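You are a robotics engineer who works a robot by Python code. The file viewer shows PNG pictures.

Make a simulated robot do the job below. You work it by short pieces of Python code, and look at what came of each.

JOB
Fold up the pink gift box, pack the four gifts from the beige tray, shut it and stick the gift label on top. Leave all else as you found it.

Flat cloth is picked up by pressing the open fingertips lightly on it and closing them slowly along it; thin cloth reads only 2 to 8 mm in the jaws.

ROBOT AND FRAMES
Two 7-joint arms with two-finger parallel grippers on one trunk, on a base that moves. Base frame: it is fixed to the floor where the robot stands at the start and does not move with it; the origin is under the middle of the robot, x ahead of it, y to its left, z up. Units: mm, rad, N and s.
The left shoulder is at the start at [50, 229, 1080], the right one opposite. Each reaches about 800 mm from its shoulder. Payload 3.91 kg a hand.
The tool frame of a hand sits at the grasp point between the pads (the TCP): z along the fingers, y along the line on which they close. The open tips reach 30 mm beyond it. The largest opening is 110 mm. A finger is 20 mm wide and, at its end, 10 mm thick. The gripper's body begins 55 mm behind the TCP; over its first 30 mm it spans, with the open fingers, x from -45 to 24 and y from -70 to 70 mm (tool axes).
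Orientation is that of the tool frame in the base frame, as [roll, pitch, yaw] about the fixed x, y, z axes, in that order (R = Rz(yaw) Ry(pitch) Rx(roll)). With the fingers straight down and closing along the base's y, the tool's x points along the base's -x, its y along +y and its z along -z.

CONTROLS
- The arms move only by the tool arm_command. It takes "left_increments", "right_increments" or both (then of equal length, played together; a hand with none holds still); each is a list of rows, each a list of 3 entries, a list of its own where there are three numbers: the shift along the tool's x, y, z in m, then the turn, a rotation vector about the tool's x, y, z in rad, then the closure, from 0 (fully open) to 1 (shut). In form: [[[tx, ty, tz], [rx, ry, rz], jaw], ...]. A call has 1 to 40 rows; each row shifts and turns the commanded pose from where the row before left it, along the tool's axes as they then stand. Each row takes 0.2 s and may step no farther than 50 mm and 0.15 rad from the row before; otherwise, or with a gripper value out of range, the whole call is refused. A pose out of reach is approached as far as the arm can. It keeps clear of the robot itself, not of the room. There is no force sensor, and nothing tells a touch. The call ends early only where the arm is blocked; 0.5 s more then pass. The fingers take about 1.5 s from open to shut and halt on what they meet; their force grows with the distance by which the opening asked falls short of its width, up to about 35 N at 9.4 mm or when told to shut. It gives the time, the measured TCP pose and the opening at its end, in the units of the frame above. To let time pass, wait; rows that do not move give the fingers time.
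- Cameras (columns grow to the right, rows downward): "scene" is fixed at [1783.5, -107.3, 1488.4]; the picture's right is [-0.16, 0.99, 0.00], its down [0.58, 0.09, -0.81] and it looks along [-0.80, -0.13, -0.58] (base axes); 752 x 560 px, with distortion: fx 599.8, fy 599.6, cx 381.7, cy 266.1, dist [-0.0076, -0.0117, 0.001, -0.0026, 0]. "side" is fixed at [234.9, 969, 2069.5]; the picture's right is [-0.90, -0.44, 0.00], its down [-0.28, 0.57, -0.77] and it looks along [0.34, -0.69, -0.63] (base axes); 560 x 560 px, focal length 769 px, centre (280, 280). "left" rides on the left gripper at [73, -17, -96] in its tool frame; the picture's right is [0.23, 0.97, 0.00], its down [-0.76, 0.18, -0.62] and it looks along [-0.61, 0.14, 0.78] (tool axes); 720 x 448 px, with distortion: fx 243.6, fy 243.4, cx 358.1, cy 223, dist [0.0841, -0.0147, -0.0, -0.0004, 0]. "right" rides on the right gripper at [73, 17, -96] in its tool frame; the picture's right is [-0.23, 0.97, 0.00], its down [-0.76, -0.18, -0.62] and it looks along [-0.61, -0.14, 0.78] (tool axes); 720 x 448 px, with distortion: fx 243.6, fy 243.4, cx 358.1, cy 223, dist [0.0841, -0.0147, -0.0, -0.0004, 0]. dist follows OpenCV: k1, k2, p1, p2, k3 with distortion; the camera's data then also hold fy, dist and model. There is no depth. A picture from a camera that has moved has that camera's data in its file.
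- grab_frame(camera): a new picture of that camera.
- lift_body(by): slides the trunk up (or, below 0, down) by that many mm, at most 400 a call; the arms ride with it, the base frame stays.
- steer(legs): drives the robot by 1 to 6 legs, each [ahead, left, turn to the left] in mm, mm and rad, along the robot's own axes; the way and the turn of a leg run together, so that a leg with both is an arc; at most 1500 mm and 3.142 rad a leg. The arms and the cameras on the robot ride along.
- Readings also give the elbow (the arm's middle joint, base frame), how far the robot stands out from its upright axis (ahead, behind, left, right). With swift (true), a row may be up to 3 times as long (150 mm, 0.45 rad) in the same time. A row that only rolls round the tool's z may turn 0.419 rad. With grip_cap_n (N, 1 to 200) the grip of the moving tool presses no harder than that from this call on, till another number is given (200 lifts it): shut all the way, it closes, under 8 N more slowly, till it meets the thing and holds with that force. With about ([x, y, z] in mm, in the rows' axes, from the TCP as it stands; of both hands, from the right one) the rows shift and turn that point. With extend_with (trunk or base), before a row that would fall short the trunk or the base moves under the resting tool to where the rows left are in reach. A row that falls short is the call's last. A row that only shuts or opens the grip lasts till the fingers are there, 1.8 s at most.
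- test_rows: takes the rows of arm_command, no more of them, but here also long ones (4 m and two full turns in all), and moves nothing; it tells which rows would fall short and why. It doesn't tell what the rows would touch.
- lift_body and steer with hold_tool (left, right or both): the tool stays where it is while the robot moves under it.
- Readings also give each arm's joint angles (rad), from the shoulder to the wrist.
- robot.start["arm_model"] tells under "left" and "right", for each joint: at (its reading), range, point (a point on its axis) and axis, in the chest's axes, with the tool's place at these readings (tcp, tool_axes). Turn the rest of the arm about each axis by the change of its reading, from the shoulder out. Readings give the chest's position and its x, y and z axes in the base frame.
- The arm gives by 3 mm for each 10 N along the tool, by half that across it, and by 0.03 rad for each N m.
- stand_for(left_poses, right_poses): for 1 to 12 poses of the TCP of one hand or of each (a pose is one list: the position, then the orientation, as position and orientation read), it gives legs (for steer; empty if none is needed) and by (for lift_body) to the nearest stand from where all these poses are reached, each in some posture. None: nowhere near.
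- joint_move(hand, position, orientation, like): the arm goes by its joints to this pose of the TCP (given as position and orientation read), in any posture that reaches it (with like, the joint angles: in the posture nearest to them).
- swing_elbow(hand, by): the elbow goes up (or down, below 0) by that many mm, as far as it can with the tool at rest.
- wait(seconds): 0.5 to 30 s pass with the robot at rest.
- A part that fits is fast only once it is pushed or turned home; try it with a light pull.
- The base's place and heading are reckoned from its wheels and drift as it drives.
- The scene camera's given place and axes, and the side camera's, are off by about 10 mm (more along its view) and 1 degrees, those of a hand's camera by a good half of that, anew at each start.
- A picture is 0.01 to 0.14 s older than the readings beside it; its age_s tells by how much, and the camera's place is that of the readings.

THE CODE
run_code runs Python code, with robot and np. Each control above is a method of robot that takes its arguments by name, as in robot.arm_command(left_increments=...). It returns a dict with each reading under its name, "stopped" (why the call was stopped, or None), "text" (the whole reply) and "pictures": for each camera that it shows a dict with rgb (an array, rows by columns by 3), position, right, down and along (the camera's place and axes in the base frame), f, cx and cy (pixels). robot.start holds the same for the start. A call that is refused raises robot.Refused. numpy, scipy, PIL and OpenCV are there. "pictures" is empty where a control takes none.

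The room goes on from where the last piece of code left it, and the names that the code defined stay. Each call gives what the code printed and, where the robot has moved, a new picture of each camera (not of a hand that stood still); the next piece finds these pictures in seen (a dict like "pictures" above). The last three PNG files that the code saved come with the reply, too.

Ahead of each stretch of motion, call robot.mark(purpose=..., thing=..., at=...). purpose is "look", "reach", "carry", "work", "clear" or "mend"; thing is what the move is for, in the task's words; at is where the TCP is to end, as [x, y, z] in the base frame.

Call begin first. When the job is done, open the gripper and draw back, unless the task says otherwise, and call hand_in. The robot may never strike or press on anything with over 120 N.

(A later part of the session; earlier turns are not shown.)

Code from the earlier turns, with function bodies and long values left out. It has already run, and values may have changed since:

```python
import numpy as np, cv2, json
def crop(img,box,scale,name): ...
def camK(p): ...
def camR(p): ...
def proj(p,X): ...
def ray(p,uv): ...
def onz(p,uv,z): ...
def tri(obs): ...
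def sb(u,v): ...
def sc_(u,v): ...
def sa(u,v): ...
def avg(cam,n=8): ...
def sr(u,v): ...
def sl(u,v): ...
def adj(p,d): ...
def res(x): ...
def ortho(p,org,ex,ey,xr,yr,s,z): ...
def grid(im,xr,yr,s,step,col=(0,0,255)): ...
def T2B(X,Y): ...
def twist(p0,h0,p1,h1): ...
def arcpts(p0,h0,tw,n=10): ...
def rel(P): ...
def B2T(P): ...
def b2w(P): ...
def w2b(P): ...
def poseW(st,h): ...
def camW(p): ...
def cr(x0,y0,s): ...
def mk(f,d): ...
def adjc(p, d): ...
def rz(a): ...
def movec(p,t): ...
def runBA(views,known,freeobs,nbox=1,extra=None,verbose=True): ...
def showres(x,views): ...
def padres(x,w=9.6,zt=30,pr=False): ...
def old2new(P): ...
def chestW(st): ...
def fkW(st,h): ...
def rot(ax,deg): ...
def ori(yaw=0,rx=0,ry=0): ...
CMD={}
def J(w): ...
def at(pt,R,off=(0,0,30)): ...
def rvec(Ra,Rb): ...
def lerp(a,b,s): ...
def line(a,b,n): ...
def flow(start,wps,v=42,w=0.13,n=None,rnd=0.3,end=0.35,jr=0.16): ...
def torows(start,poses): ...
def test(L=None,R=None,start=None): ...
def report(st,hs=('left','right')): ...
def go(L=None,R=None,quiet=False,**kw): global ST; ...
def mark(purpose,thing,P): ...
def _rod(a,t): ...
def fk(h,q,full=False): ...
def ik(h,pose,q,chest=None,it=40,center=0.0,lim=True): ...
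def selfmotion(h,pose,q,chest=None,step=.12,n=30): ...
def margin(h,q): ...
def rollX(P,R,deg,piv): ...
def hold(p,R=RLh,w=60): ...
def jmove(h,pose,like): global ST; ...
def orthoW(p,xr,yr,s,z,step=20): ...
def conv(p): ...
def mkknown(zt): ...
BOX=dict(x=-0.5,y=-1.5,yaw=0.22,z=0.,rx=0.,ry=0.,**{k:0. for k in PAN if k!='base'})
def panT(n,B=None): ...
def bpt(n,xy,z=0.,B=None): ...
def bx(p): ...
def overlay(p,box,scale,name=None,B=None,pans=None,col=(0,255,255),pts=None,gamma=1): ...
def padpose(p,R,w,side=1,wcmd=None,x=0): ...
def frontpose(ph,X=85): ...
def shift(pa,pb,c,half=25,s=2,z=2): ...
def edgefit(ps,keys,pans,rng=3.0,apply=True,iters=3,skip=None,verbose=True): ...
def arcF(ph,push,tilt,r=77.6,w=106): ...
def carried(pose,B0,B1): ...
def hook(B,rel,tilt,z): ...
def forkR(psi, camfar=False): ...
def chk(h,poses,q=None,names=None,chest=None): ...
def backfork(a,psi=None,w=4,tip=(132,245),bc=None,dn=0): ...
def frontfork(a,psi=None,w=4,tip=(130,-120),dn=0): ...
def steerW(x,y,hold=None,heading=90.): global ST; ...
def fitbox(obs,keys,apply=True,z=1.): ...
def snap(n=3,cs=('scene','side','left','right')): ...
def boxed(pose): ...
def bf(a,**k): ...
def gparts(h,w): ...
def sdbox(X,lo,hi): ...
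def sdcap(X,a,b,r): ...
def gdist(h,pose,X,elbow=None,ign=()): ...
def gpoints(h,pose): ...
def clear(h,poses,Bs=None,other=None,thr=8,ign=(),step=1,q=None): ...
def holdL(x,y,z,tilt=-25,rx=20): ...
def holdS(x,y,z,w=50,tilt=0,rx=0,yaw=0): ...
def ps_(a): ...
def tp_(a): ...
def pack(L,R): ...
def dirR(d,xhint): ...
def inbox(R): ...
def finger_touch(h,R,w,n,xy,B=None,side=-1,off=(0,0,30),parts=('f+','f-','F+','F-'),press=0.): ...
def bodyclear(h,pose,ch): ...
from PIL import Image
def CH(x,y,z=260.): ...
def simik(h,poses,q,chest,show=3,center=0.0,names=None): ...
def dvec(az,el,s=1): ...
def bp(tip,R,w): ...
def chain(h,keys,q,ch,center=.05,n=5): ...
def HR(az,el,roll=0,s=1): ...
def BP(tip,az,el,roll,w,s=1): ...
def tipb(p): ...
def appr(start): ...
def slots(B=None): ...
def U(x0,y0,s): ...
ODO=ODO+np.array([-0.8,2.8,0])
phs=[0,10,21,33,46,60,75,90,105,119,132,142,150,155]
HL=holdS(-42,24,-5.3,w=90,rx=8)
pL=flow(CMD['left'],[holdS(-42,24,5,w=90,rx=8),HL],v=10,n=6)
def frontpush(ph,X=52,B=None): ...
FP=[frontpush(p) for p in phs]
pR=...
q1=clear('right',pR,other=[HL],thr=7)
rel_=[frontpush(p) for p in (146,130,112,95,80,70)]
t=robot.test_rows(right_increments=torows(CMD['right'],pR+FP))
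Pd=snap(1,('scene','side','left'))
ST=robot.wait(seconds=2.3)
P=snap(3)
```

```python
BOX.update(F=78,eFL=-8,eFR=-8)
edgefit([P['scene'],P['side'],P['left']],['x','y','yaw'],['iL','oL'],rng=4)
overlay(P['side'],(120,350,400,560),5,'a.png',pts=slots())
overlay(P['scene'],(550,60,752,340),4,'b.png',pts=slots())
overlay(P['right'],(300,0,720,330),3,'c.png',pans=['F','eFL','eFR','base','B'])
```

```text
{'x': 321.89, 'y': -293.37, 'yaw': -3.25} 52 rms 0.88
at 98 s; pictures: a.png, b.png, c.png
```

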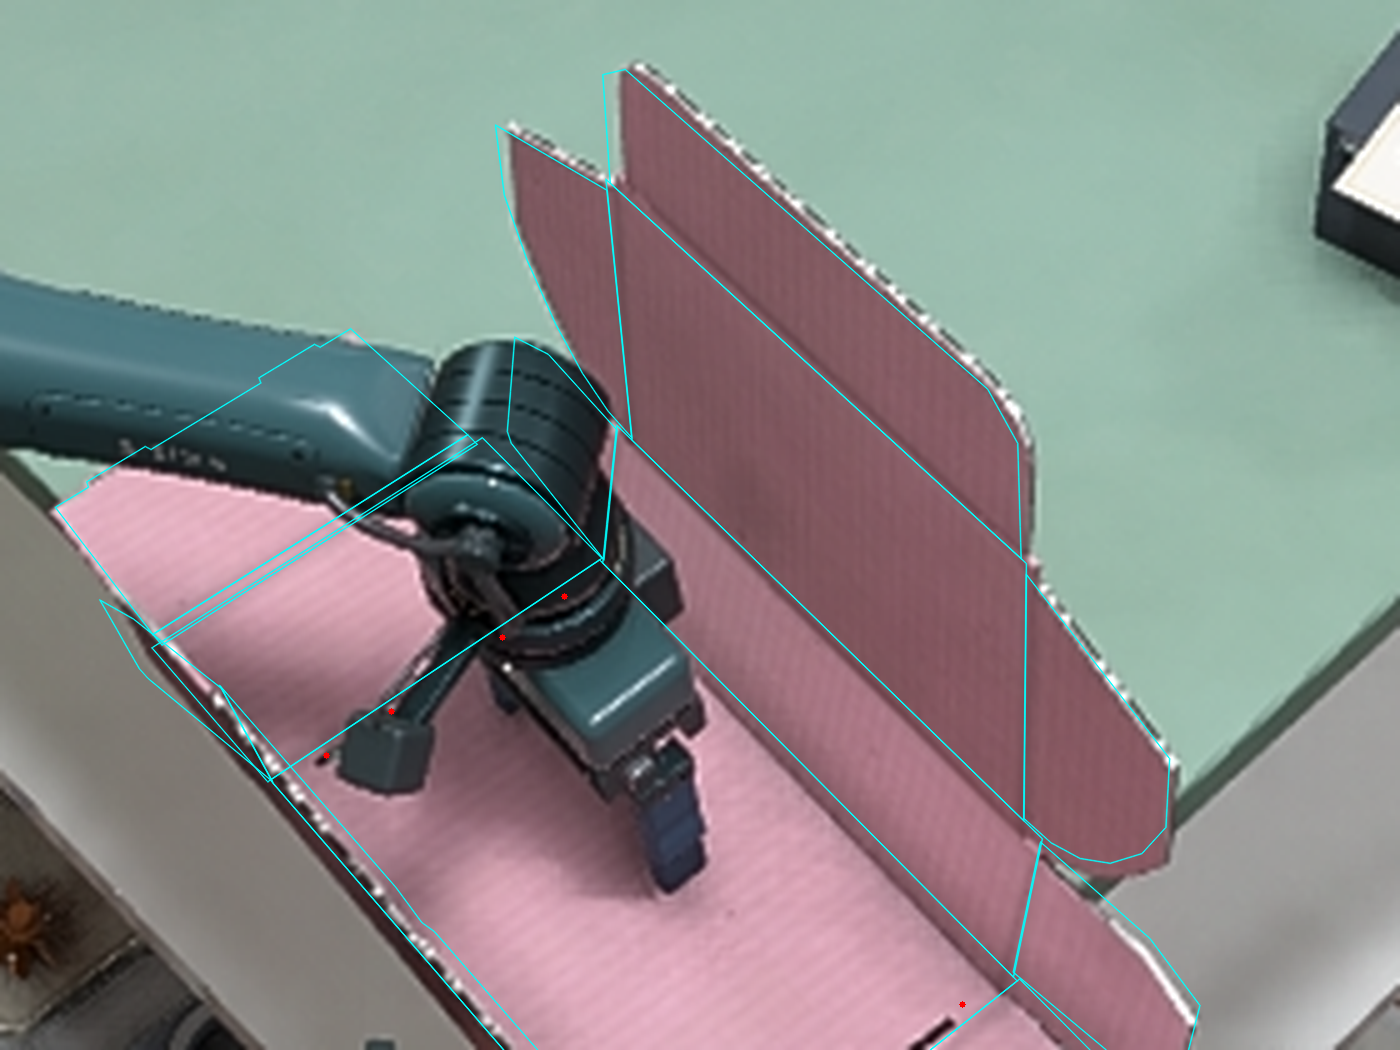

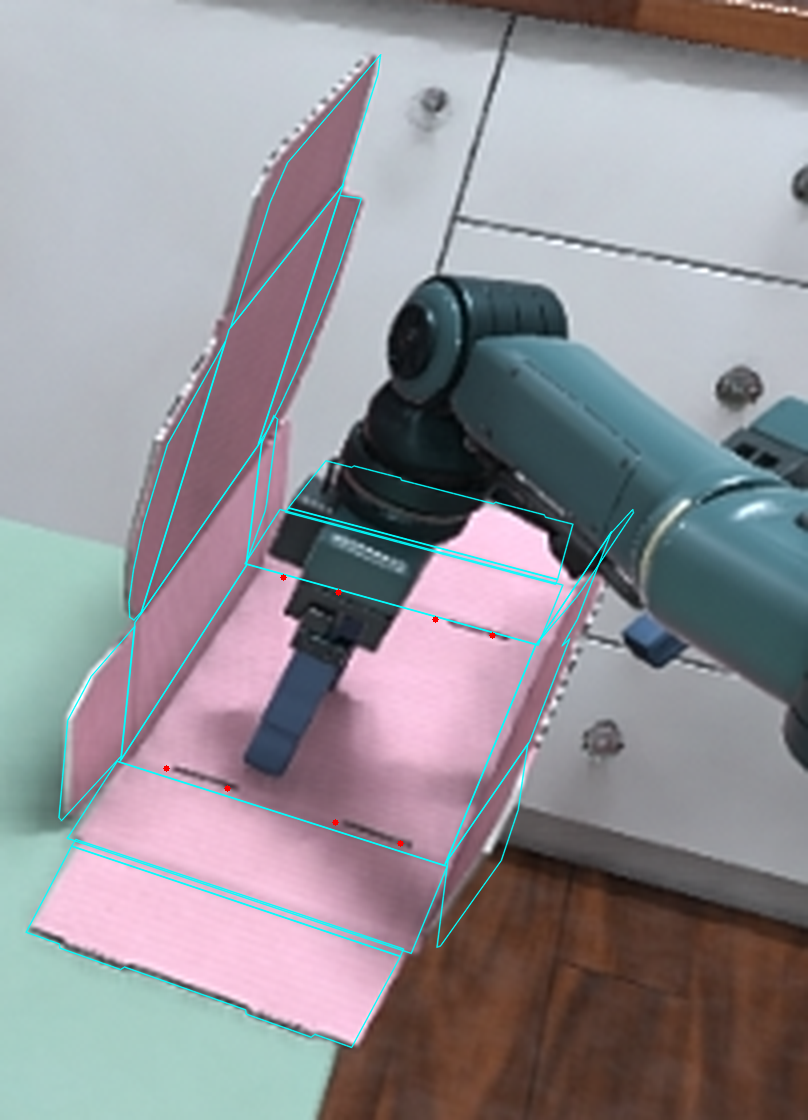

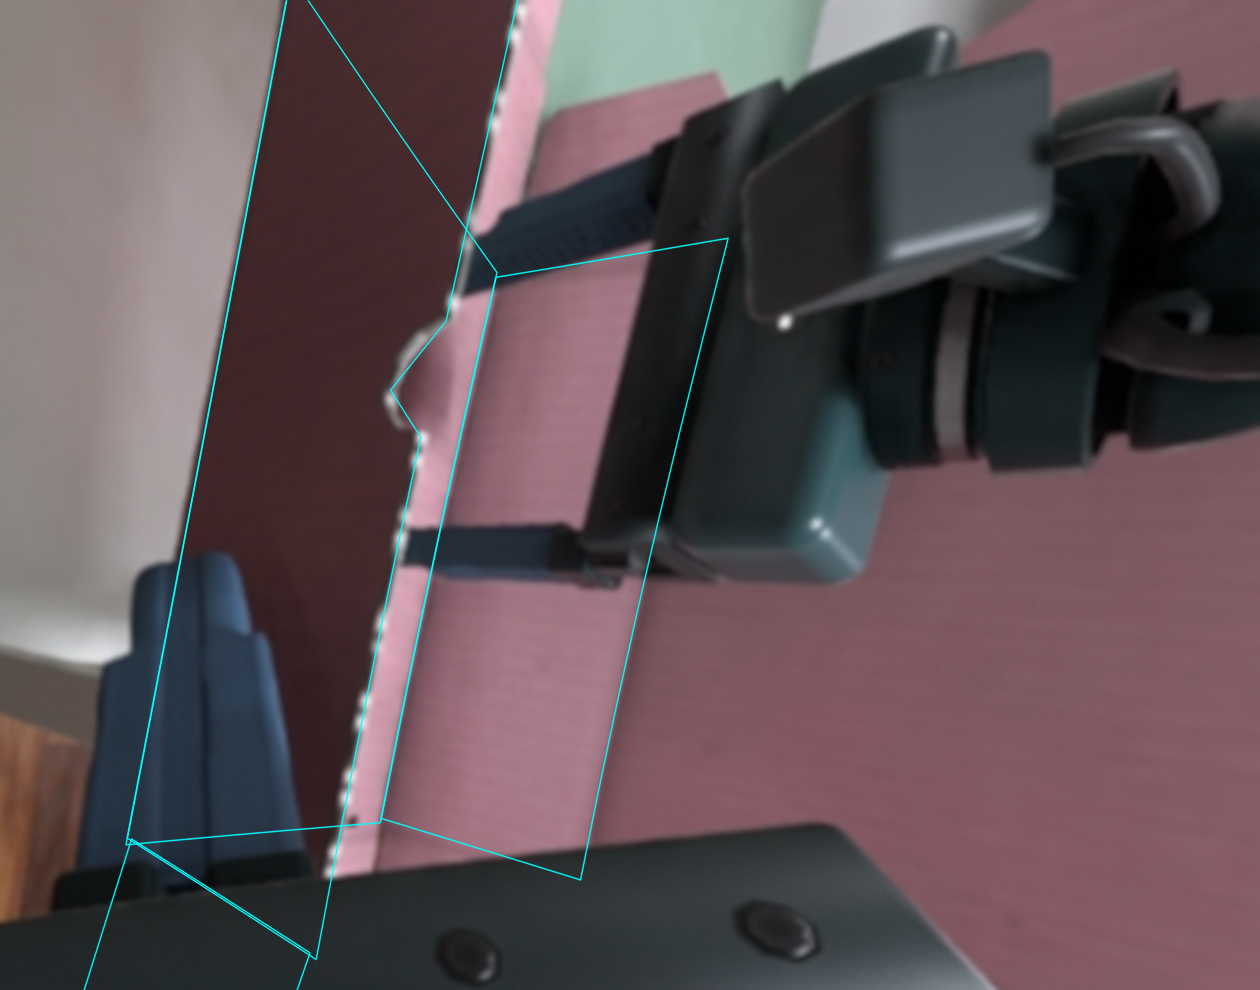

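```python
us=U(550,60,4); ud=U(120,350,5); ur=U(300,0,3); u1=U(0,0,1)
sc,sd,pl,pr=P['scene'],P['side'],P['left'],P['right']
obs=[(sc,'base',(-116.6,57),us(173,768)),(sc,'base',(-116.6,26.5),us(238,786)),(sc,'base',(-116.6,-26.5),us(343,823)),(sc,'base',(-116.6,-57),us(411,843)),(sc,'base',(116.6,-26.5),us(450,624)),(sc,'base',(116.6,-57),us(508,638)),
 (sc,'iL',(-283.9,72.6),us(29,930)),(sc,'iL',(-283.9,-72.6),us(353,1046)),(sd,'base',(116.6,57),ud(952,1022)),(pl,'base',(-116.6,-57),u1(616,37)),(pl,'base',(-116.6,-26.5),u1(539,130)),(pl,'base',(116.6,57),u1(30,170))]
fitbox(obs,['x','y','yaw'])
obs2=[(sc,'dR',(180.5,279.9),us(362,199)),(sc,'dL',(-180.5,279.9),us(155,440)),(sc,'tuck',(92,382),us(374,56)),(sd,'dL',(-180.5,279.9),ud(510,124)),(sd,'tuck',(-92,382),ud(637,64)),(sd,'dR',(180.5,279.9),ud(1177,763))]
fitbox(obs2,['lid','tuck','dR','dL'],z=0)
fitbox([(pr,'F',(-11.4,-156.6),ur(455,303)),(pr,'F',(11.4,-156.6),ur(423,437))],['F'],z=0)
a=overlay(sc,(630,180,730,330),7,pans=['F','eFL','eFR']); b=overlay(sc,(630,180,730,330),7,pans=[])
Image.fromarray(np.hstack([a,b])).save('a.png')
a=overlay(sd,(125,455,245,560),6,pans=['F','eFL','eFR']); b=overlay(sd,(125,455,245,560),6,pans=[])
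Image.fromarray(np.hstack([a,b])).save('b.png')
overlay(sd,(200,350,400,560),5,'c.png')
```

```text
{'x': 322.8, 'y': -299.2, 'yaw': -4.3} res [0.3, 0.2, -0.8, 0.6, 0.1, 0.2, -0.8, 0.5, -0.0, -0.4, -0.2, 0.3, 0.1, -0.6, 0.0, -0.1, -0.5, -0.1, -2.0, 0.2, 0.7, -3.6, 0.7, -2.0]
{'lid': 4.4, 'tuck': 9.5, 'dR': 4.1, 'dL': 3.2} res [-0.0, -0.8, 0.5, -0.6, 0.7, -0.8, 0.3, -0.4, 1.1, 0.6, -0.2, -0.1]
{'F': 82.1} res [-1.4, 4.9, 0.5, -1.1]
at 98 s; pictures: a.png, b.png, c.png
```

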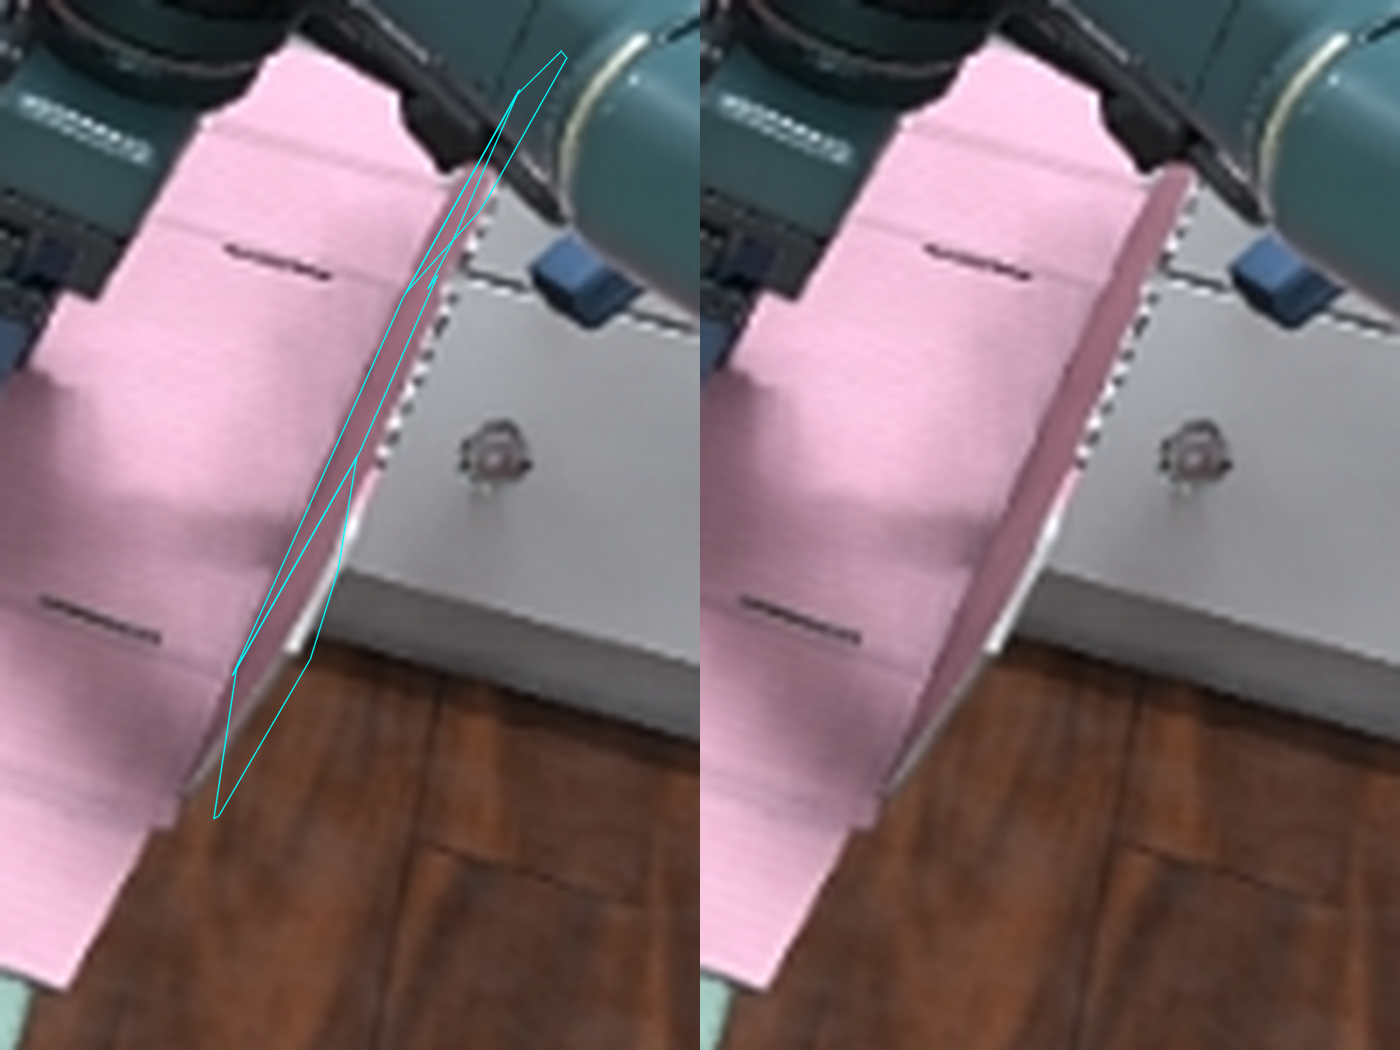

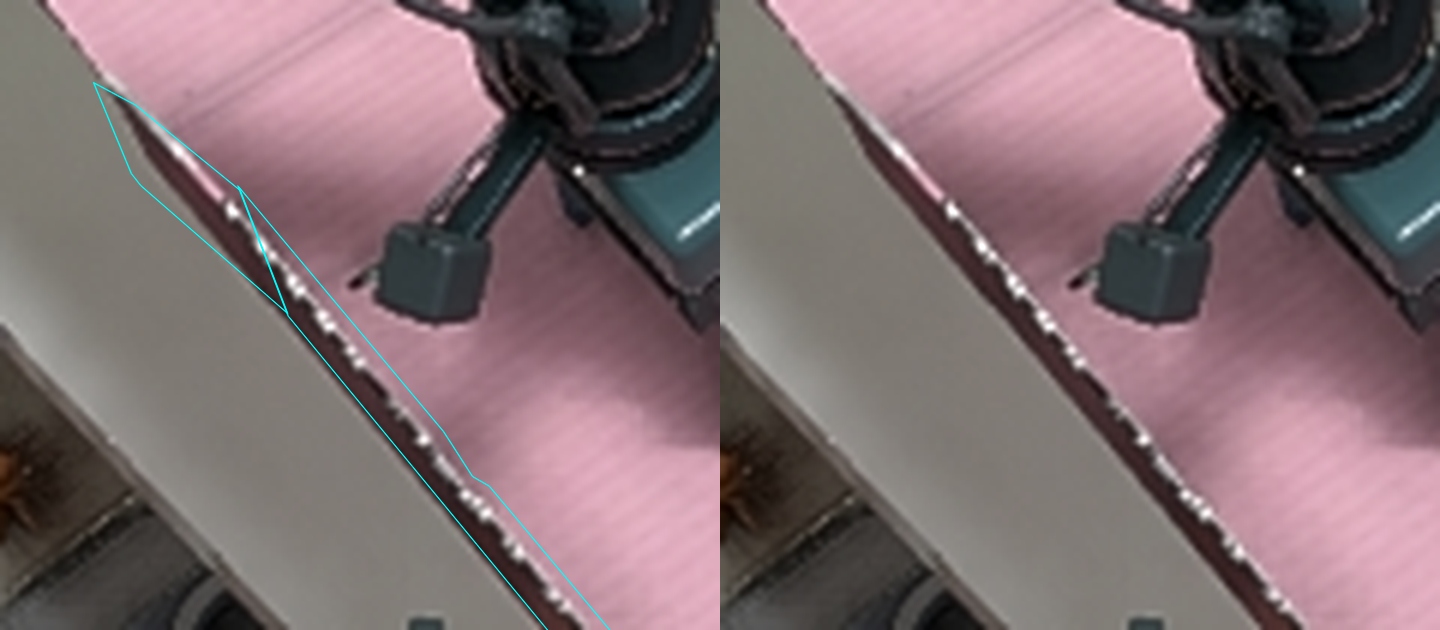

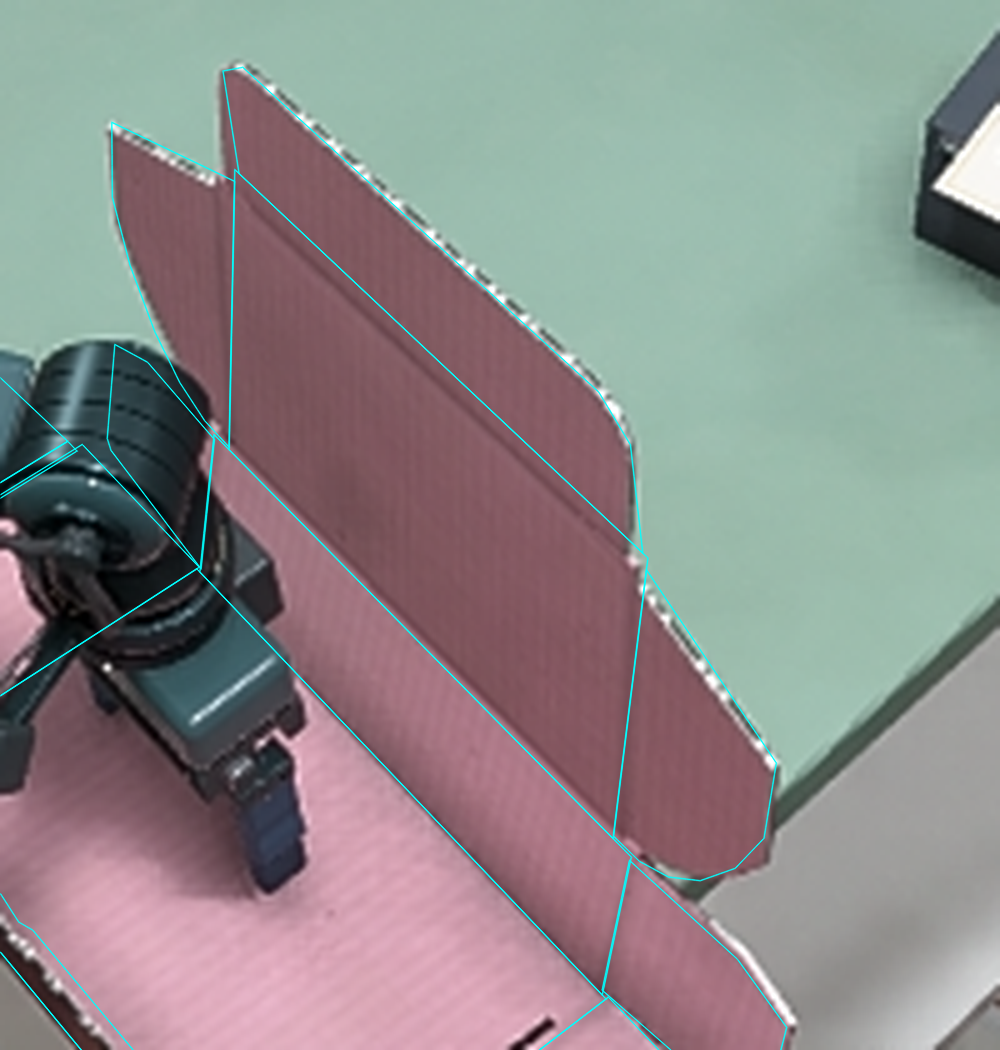

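```python
ua=U(630,180,7); ub=U(125,455,6); uc=U(200,350,5)
fitbox([(sc,'eFL',(-194.5,-138.9),ua(295,648)),(sc,'eFL',(-194.5,-83),ua(185,795)),(sc,'F',(-120,-156.6),ua(378,465)),(sd,'F',(-120,-156.6),ub(231,208)),(sd,'eFL',(-194.5,-138.9),ub(108,82))],['F','eFL'],z=0)
fitbox(obs2+[(sd,'dL',(-110.5,303),uc(213,181)),(sd,'dR',(110.5,303),uc(641,582)),(sd,'eBR',(194.5,138.9),uc(793,1028)),(sc,'eBL',(-194.5,138.9),us(70,712)),(sc,'B',(-120,157),us(133,622))],['B','lid','tuck','dR','dL','eBR','eBL'],z=0)
BOX['eFR']=4.
def earpose(s,fb,e,wall,psi,el,z=38.,r=48.,c=0.,gap=None,back=0.):
    """s=+1 right, -1 left; fb=-1 front, +1 back; psi = hand turned inward; c = play of the outer pad; back = stand off from the ear"""
    E,p=np.radians(e),np.radians(psi); d=np.array([-np.cos(E),np.sin(E)]); n=np.array([-np.sin(E),-np.cos(E)]); t=np.array([np.cos(p),np.sin(p)]); l=np.array([-np.sin(p),np.cos(p)])
    lead=10*np.sin(np.radians(el))*max(0,-(t@n))         # the tilted tip's upper corner leads
    K=r*d+n*(1.1+back+lead)
    if l@n<0:   # back edge of the inner finger touches
        padI=K-9*l
        if t@n>0: padI=padI+n*(t@n)*(75-r)               # the ear's free end touches the finger's back first
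    else: padI=K
    corner=np.array([0,-1.5]); g1=(padI-corner)@l; g2=(padI[1]+1.1)/l[1]
    g=(max(g1,g2) if padI[0]>-5 else max(g1,0))+c if gap is None else gap
    g=max(g,2.4); C=padI-l*g/2
    R=HR(-fb*psi,el,0,s); tip=np.array([s*(119.5-C[0]),fb*(79-C[1]),z])
    Pp,R=rollX(at(tip,R),R,fb*(wall-90),np.array([0,fb*79,0.]))
    return boxed([Pp,R,J(g-2.4)])
def earpath(s,fb,w0,e0,top=157,psi=(18,4),el=12,z=38.,r=48.,w1=87):
    es=[e0,e0+12,32,48,64,80,95,110,124,137,148,top]; Bs=[]; ps=[]
    for e in es:
        wall=np.interp(e,[0,40,125],[w0,w0+2,w1]); Bs.append({'FB'[fb>0]:wall,'e'+'FB'[fb>0]+'LR'[s>0]:e})
        ps.append(earpose(s,fb,e,wall,np.interp(e,[0,110],psi),el,z,r,np.interp(e,[0,30,85,110,135],[4,9,8,3,-.5])))
    return ps,Bs
EF,BsF=earpath(1,-1,BOX['F'],4)
EB,BsB=earpath(1,1,BOX['B'],-5,psi=(-4,-14),el=7,z=42,r=46)
HLc=CMD['left']
for ps,Bs,nm in((EF,BsF,'eFR'),(EB,BsB,'eBR')):
    print([(tipb(p).round().tolist(),round(110*(1-p[2]))) for p in ps])
    clear('right',ps,Bs=Bs,other=[HLc],thr=6,q=[0.39,0.76,-0.54,1.91,1.83,-0.92,2.14])
```

```text
{'F': 78.1, 'eFL': -1.5} res [-0.5, 0.8, -0.3, 1.9, 0.2, -0.5, -1.4, -1.8, -0.7, -1.5]
{'B': 79.3, 'lid': 12.1, 'tuck': 1.3, 'dR': 1.2, 'dL': 0.4, 'eBR': -4.6, 'eBL': -4.8} res [-0.2, -0.4, 0.3, -0.1, 0.6, -0.7, 0.3, -0.2, 1.1, 0.6, -0.1, 0.3, 2.1, 1.5, -1.3, -0.7, -0.5, -0.6, -0.2, 1.7, 0.0, -0.5]
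[([163.0, -100.0, 35.0], 11), ([161.0, -95.0, 36.0], 20), ([155.0, -88.0, 37.0], 32), ([148.0, -80.0, 38.0], 39), ([138.0, -74.0, 39.0], 44), ([126.0, -70.0, 39.0], 46), ([116.0, -62.0, 40.0], 53), ([104.0, -61.0, 39.0], 48), ([93.0, -61.0, 39.0], 41), ([85.0, -64.0, 39.0], 33), ([79.0, -68.0, 39.0], 25), ([75.0, -71.0, 38.0], 19)]
right clearance: 0: eFR/f+:-0; 1: eFR/f+:-0; 2: eFR/f+:-0; 3: eFR/f+:-0; 4: eFR/f+:0; 5: eFR/f+:1; 6: eFR/f+:1; 7: F/f-:3 eFR/f+:1; 8: F/f-:1 eFR/f+:1; 9: F/f-:-0 eFR/f+:1; 10: F/f-:-0 eFR/f+:1; 11: F/f-:-0 eFR/f+:1 | q [0.44, 0.68, -0.54, 1.72, 1.99, -0.97, 1.89] [ 740. -675.   44.]
[([166.0, 107.0, 37.0], 2), ([166.0, 93.0, 40.0], 3), ([162.0, 81.0, 42.0], 17), ([155.0, 75.0, 43.0], 27), ([146.0, 71.0, 43.0], 35), ([136.0, 68.0, 43.0], 40), ([125.0, 68.0, 43.0], 43), ([112.0, 62.0, 43.0], 48), ([101.0, 64.0, 43.0], 44), ([92.0, 68.0, 43.0], 38), ([86.0, 72.0, 42.0], 33), ([82.0, 76.0, 42.0], 28)]
right clearance: 0: eBR/F-:-6; 1: eBR/F-:-5; 2: eBR/f-:0; 3: eBR/f-:1; 4: eBR/f-:1; 5: eBR/f-:1; 6: eBR/f-:1; 7: B/f+:3 eBR/f-:0; 8: B/f+:1 eBR/f-:1; 9: B/F+:-0 eBR/f+:-0; 10: B/F+:-0 eBR/F+:-0; 11: B/F+:-0 eBR/F+:-0 dR/cam:4 | q [0.73, 0.44, -0.52, 1.13, 2.01, -1.05, 1.81] [ 675. -591.   60.]
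at 98 s; pictures: none, as the robot has not moved
```

```python
EF,BsF=earpath(1,-1,BOX['F'],2,top=158)
print(tipb(CMD['right']))
pre=earpose(1,-1,2,BOX['F'],22,14,38,48,4,back=9)
pR=flow(CMD['right'],[BP((100,-135,46),32,28,-50,0),pre],v=40,w=.145,end=.8); print(len(pR))
q=clear('right',pR,other=[HLc],thr=8)
relF=[earpose(1,-1,e,wall,4,12,38,48,c) for e,wall,c in((146,86,1),(126,84,4),(104,81,9),(84,79,12))]+[BP((150,-62,42),4,12,-10,60)]
print([(tipb(p).round().tolist(),round(110*(1-p[2]))) for p in relF])
simik('right',pR+EF+relF,ST['right_joint angles'],chestW(ST))
t=robot.test_rows(right_increments=torows(CMD['right'],pR+EF+relF)); print(t['text'])
```

```text
[  49.9 -117.1   47.9]
10
right clearance: ok | q [-0.11, 0.4, 0.15, 2.04, 1.63, -1.14, 1.89] [ 675. -807.  -25.]
[([80.0, -68.0, 39.0], 28), ([92.0, -65.0, 40.0], 43), ([109.0, -67.0, 40.0], 55), ([125.0, -74.0, 40.0], 50), ([150.0, -62.0, 42.0], 60)]
  0 [0.29, 0.42, -0.46, 2.35, 0.65, -1.4, 1.87] e 0 m 0.16 elb [ 670. -696.  -10.] body 128
  3 [0.03, 0.46, -0.17, 2.37, 0.94, -1.21, 1.93] e 0 m 0.14 elb [ 688. -767.  -18.] body 147
  6 [-0.08, 0.45, 0.03, 2.22, 1.33, -1.12, 1.89] e 0 m 0.29 elb [ 687. -798.  -20.] body 188
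  9 [-0.11, 0.4, 0.15, 2.04, 1.63, -1.14, 1.89] e 0 m 0.47 elb [ 675. -807.  -25.] body 216
  12 [0.06, 0.44, 0.08, 1.88, 1.72, -1.25, 1.85] e 0 m 0.63 elb [ 685. -759.  -18.] body 247
  15 [0.22, 0.43, -0.04, 1.76, 1.71, -1.32, 1.9] e 0 m 0.69 elb [ 680. -713.  -11.] body 273
  18 [0.32, 0.39, -0.14, 1.68, 1.69, -1.34, 1.96] e 0 m 0.67 elb [ 667. -684.   -7.] body 288
  21 [0.3, 0.36, -0.16, 1.73, 1.65, -1.31, 1.99] e 0 m 0.7 elb [ 660. -689.  -11.] body 278
  24 [0.28, 0.41, -0.1, 1.71, 1.71, -1.34, 1.85] e 0 m 0.66 elb [ 673. -696.   -8.] body 280
  26 [0.31, 0.47, -0.05, 1.64, 1.79, -1.44, 1.78] e 0 m 0.57 elb [ 692. -691.    3.] body 291
every row is in reach
at 98 s; pictures: scene, side
```

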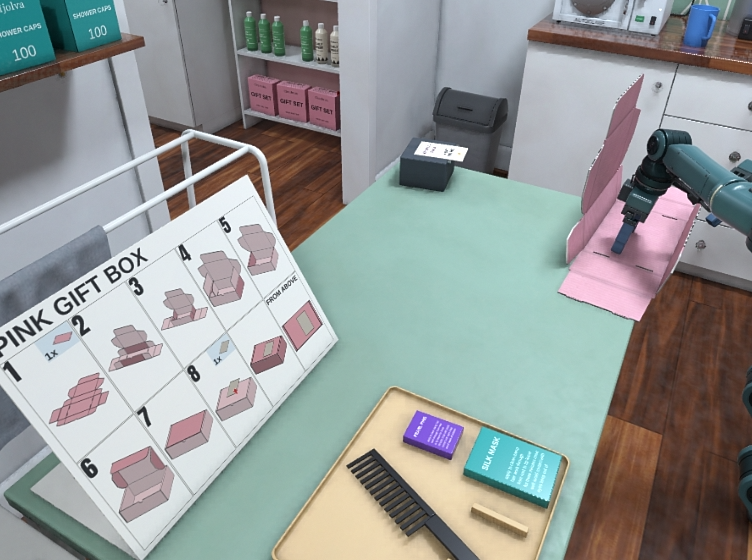

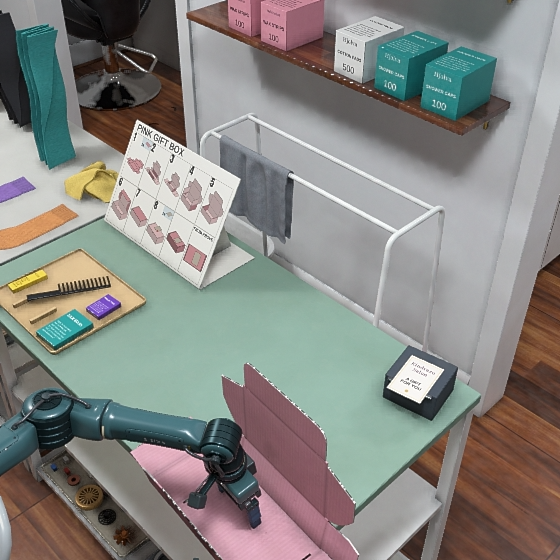

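```python
relF[3]=earpose(1,-1,84,79,4,12,38,48,gap=60); relF[4][2]=J(57.6)
mark('work','pink gift box: fold the front right ear in',EF[-1][0])
go(None,pR+EF)
Pd=snap(1,('scene','right'))
ST=robot.wait(seconds=2.0); print(ST['time'])
go(None,relF)
P=snap(3)
overlay(Pd['right'],(150,0,600,330),3,'a.png',B=dict(BOX,F=87,eFR=158),pans=['F','eFR','base','B'])
overlay(P['right'],(150,0,600,330),3,'b.png',B=dict(BOX,F=79,eFR=88),pans=['F','eFR','base','B'])
overlay(P['scene'],(600,150,752,320),6,'c.png',B=dict(BOX,F=79,eFR=88),pans=['F','eFR'])
```

```text
NOTE [] {"right joints allow a turn about the tool's z of": [1.047, -4.887]}
right tcp [ 421.  -382.4   45.2] err [-0.2 -1.8 -0.1] fk-err [-0.1 -1.2 -0.1] rot [ 0.2 -0.1  0.4] w 18.1 q [0.3, 0.36, -0.16, 1.73, 1.65, -1.32, 1.98] elb [ 659. -687.  -13.]
t 102.7 chest [ 323.8 -844.9  260.4] stopped None
104.7
NOTE [] {"right joints allow a turn about the tool's z of": [1.222, -4.712]}
right tcp [ 498.1 -377.6   49.9] err [ 1.3 -1.1  1. ] fk-err [ 0.7 -0.4  0.3] rot [0.3 0.  0.2] w 57.9 q [0.31, 0.47, -0.04, 1.64, 1.79, -1.44, 1.78] elb [ 692. -690.    2.]
t 106.3 chest [ 323.7 -844.9  260.4] stopped None
at 106 s; pictures: scene, right, side, a.png, b.png, c.png
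```

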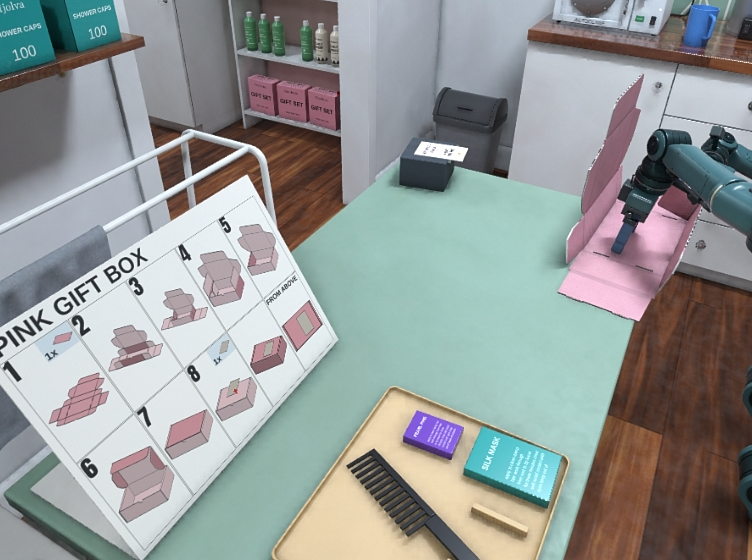

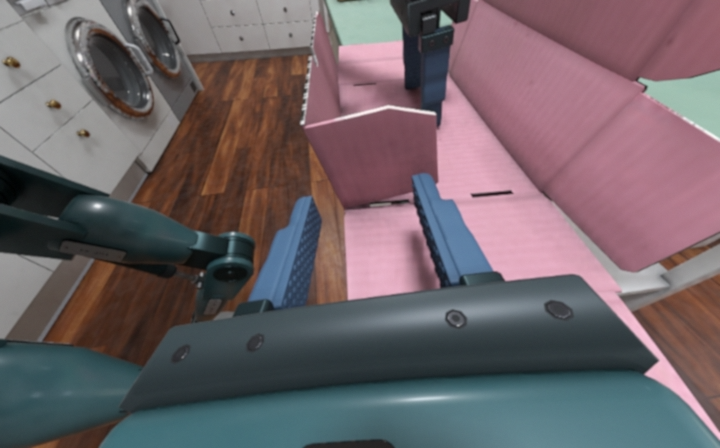

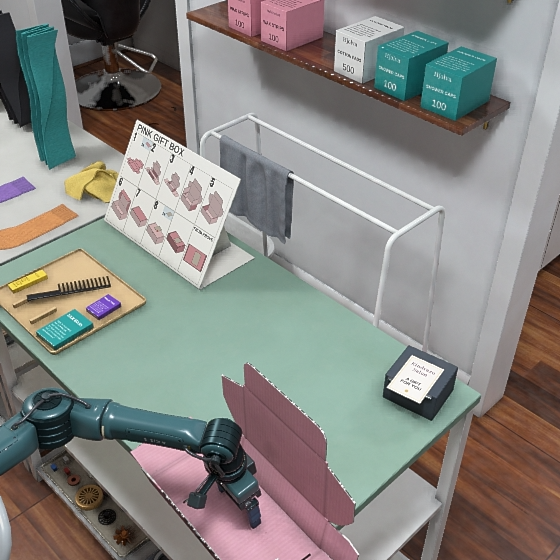

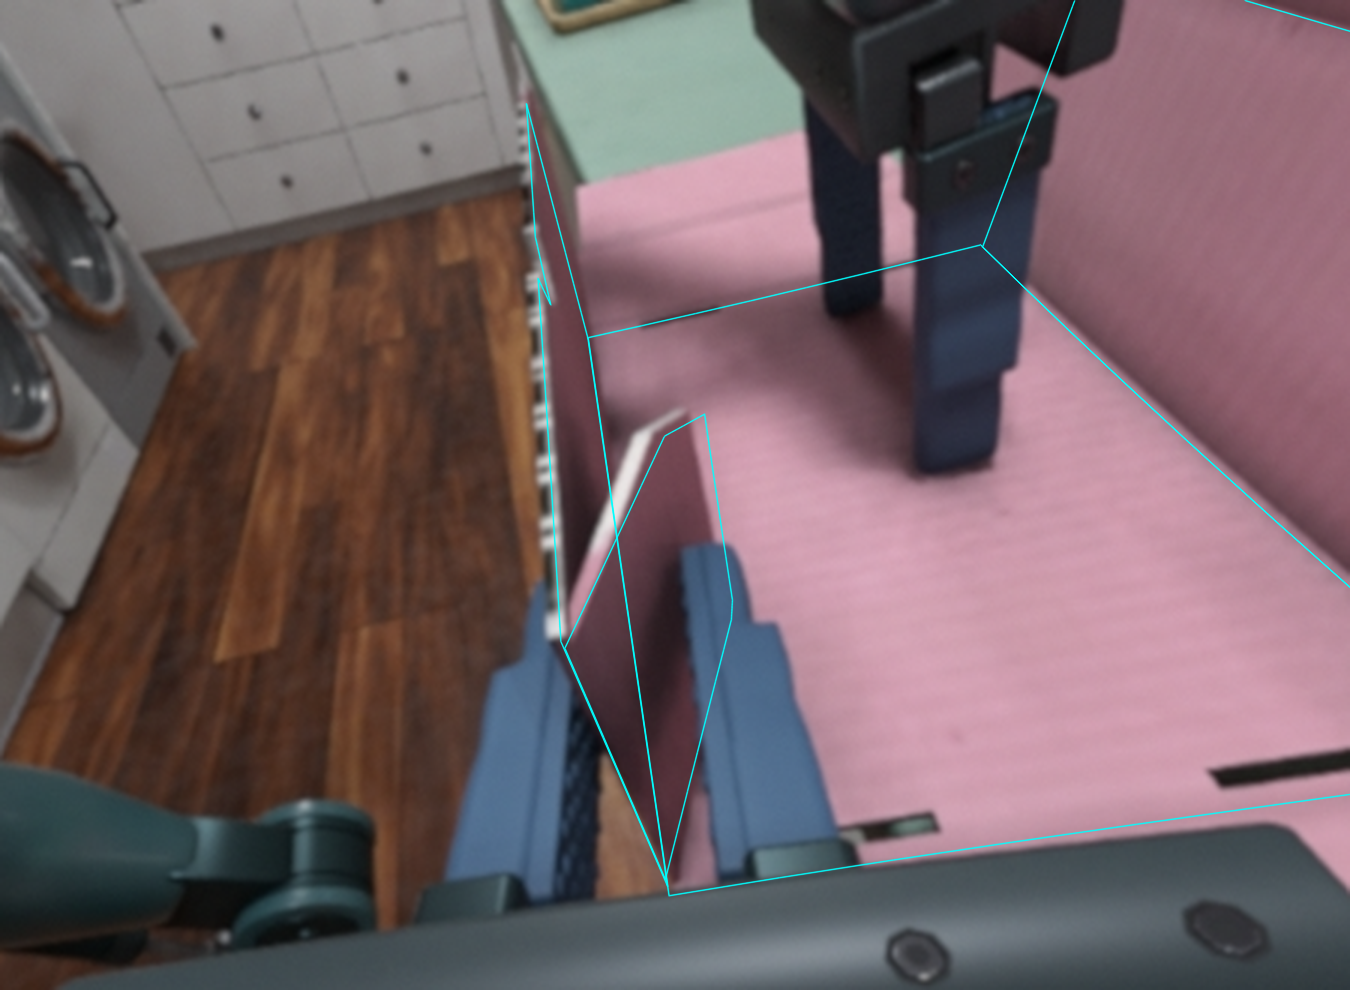

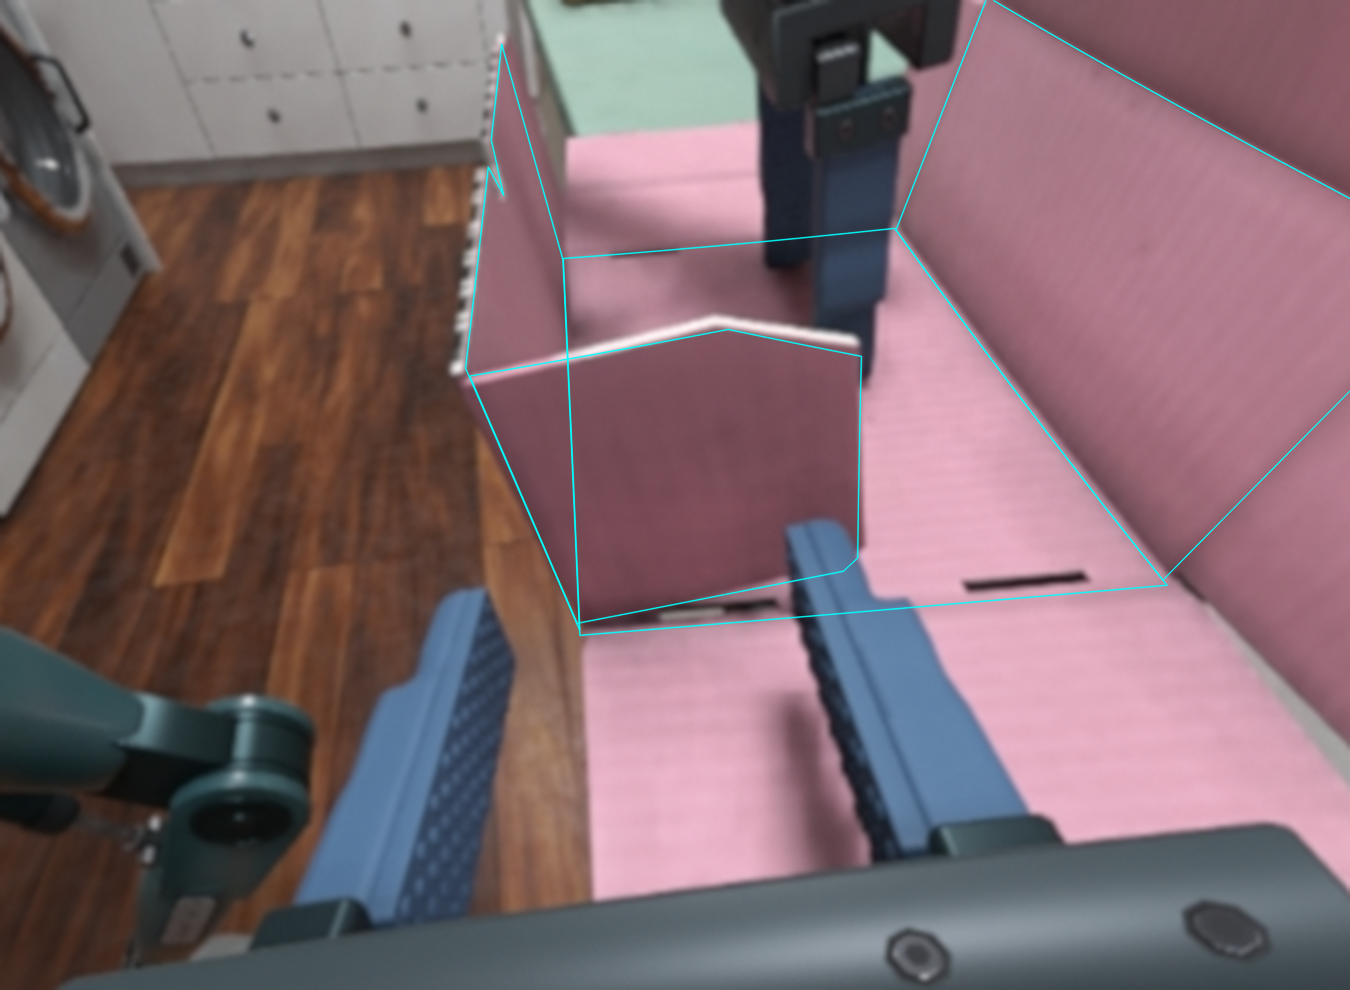

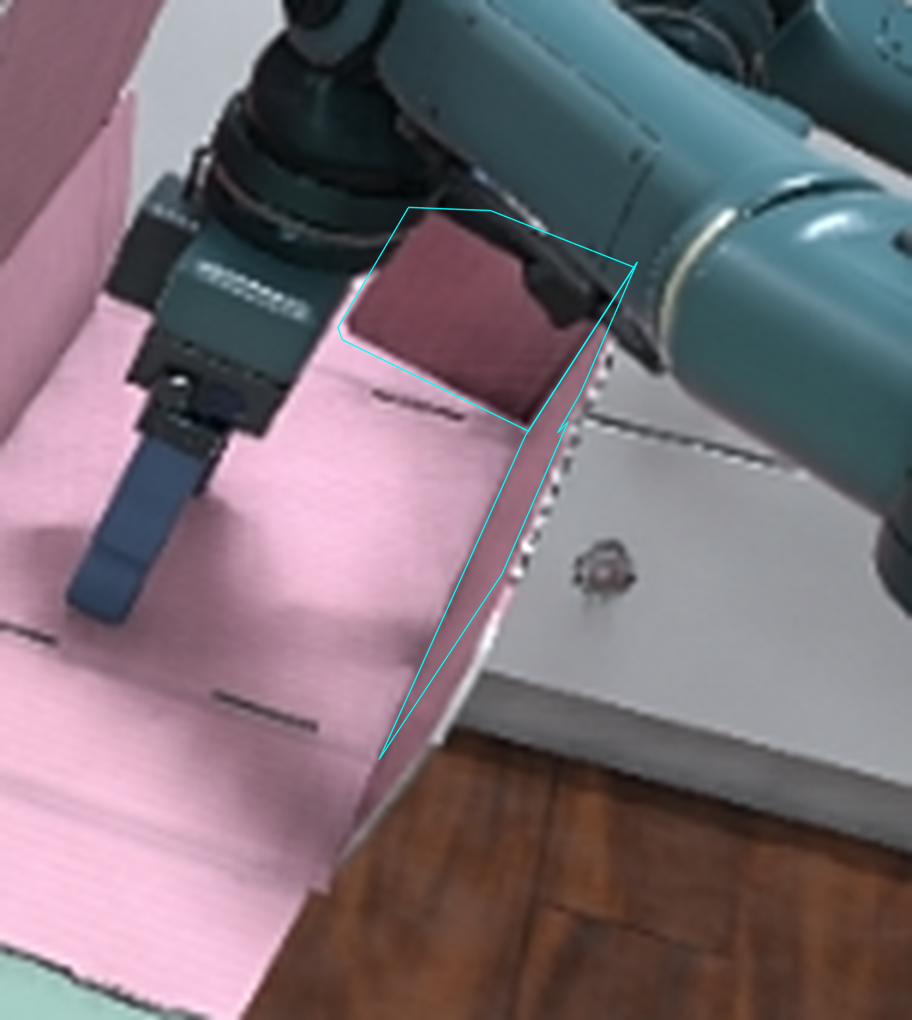

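```python
ur=U(150,0,3); pr=P['right']
fitbox([(pr,'base',(116.6,26.5),ur(965,585)),(pr,'base',(116.6,57),ur(1088,576)),(pr,'base',(116.6,-26.5),ur(777,604)),(pr,'base',(-116.6,-26.5),ur(678,252)),(pr,'base',(-116.6,-57),ur(610,257))],['x','y'],apply=False)
BOX.update(eFR=88.)
fitbox([(pr,'eFR',(194.5,-138.9),ur(857,342)),(pr,'eFR',(170,-151),ur(716,321)),(pr,'F',(120,-156.6),ur(456,370))],['F','eFR'],z=0)
EB,BsB=earpath(1,1,BOX['B'],-5,top=159,psi=(-4,-16),el=6,z=42,r=46,w1=86)
EB[0][0]=EB[0][0]+inbox(np.eye(3))@[0,10,0]; EB[1][0]=EB[1][0]+inbox(np.eye(3))@[0,4,0]
print([(tipb(p).round().tolist(),round(110*(1-p[2]))) for p in EB])
pR=flow(CMD['right'],[BP((212,45,42),4,8,2,20),BP((214,118,38),4,6,9,0),BP((184,120,37),4,6,10,0)],v=42,end=.8); print(len(pR))
q=clear('right',pR,other=[HLc],thr=8)
clear('right',EB,Bs=BsB,other=[HLc],thr=8,q=q,ign={'eBR':('f+','f-','F+','F-'),'B':('f+','f-','F+','F-')})
relB=[earpose(1,1,e,wall,psi,6,42,46,c) for e,wall,psi,c in((146,85,-16,1),(126,83,-15,4),(104,81,-13,9))]+[earpose(1,1,82,80,-10,7,42,46,gap=58),BP((158,52,44),6,9,0,55.6)]
print([(tipb(p).round().tolist(),round(110*(1-p[2]))) for p in relB])
t=robot.test_rows(right_increments=torows(CMD['right'],pR+EB+relB)); print(t['text'])
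```

```text
{'x': 323.5, 'y': -296.8} res [1.2, 0.5, -1.6, 0.1, -0.6, -0.3, 0.3, -0.1, 1.5, 0.0]
{'F': 77.7, 'eFR': 89.9} res [-2.1, 0.4, 0.4, 0.1, 0.1, 0.1]
[([166.0, 117.0, 37.0], 2), ([166.0, 97.0, 40.0], 3), ([162.0, 81.0, 42.0], 17), ([155.0, 75.0, 43.0], 26), ([147.0, 71.0, 43.0], 34), ([136.0, 68.0, 43.0], 40), ([126.0, 68.0, 43.0], 43), ([113.0, 63.0, 44.0], 48), ([102.0, 65.0, 43.0], 44), ([93.0, 69.0, 43.0], 39), ([86.0, 73.0, 42.0], 34), ([81.0, 78.0, 42.0], 28)]
7
right clearance: ok | q [1.02, 0.33, -0.18, 0.43, 1.78, -1.63, 1.62] [ 641. -514.  163.]
right clearance: 2: iR/motor:7; 3: iR/motor:8; 11: oR/motor:8 dR/cam:7 | q [0.64, 0.25, -0.18, 1.16, 1.67, -1.2, 1.9] [ 627. -599.   31.]
[([88.0, 74.0, 43.0], 37), ([101.0, 70.0, 43.0], 47), ([117.0, 68.0, 44.0], 54), ([135.0, 79.0, 43.0], 56), ([158.0, 52.0, 44.0], 56)]
right hand would fall short: row 6, 7, 8 (row 6: the arm is stretched; short by 22.0 mm and 0.035 rad; another posture of the arm reaches the last pose; with extend_with the robot looks for a place from which the rows are in reach)
at 106 s; pictures: scene, side
```

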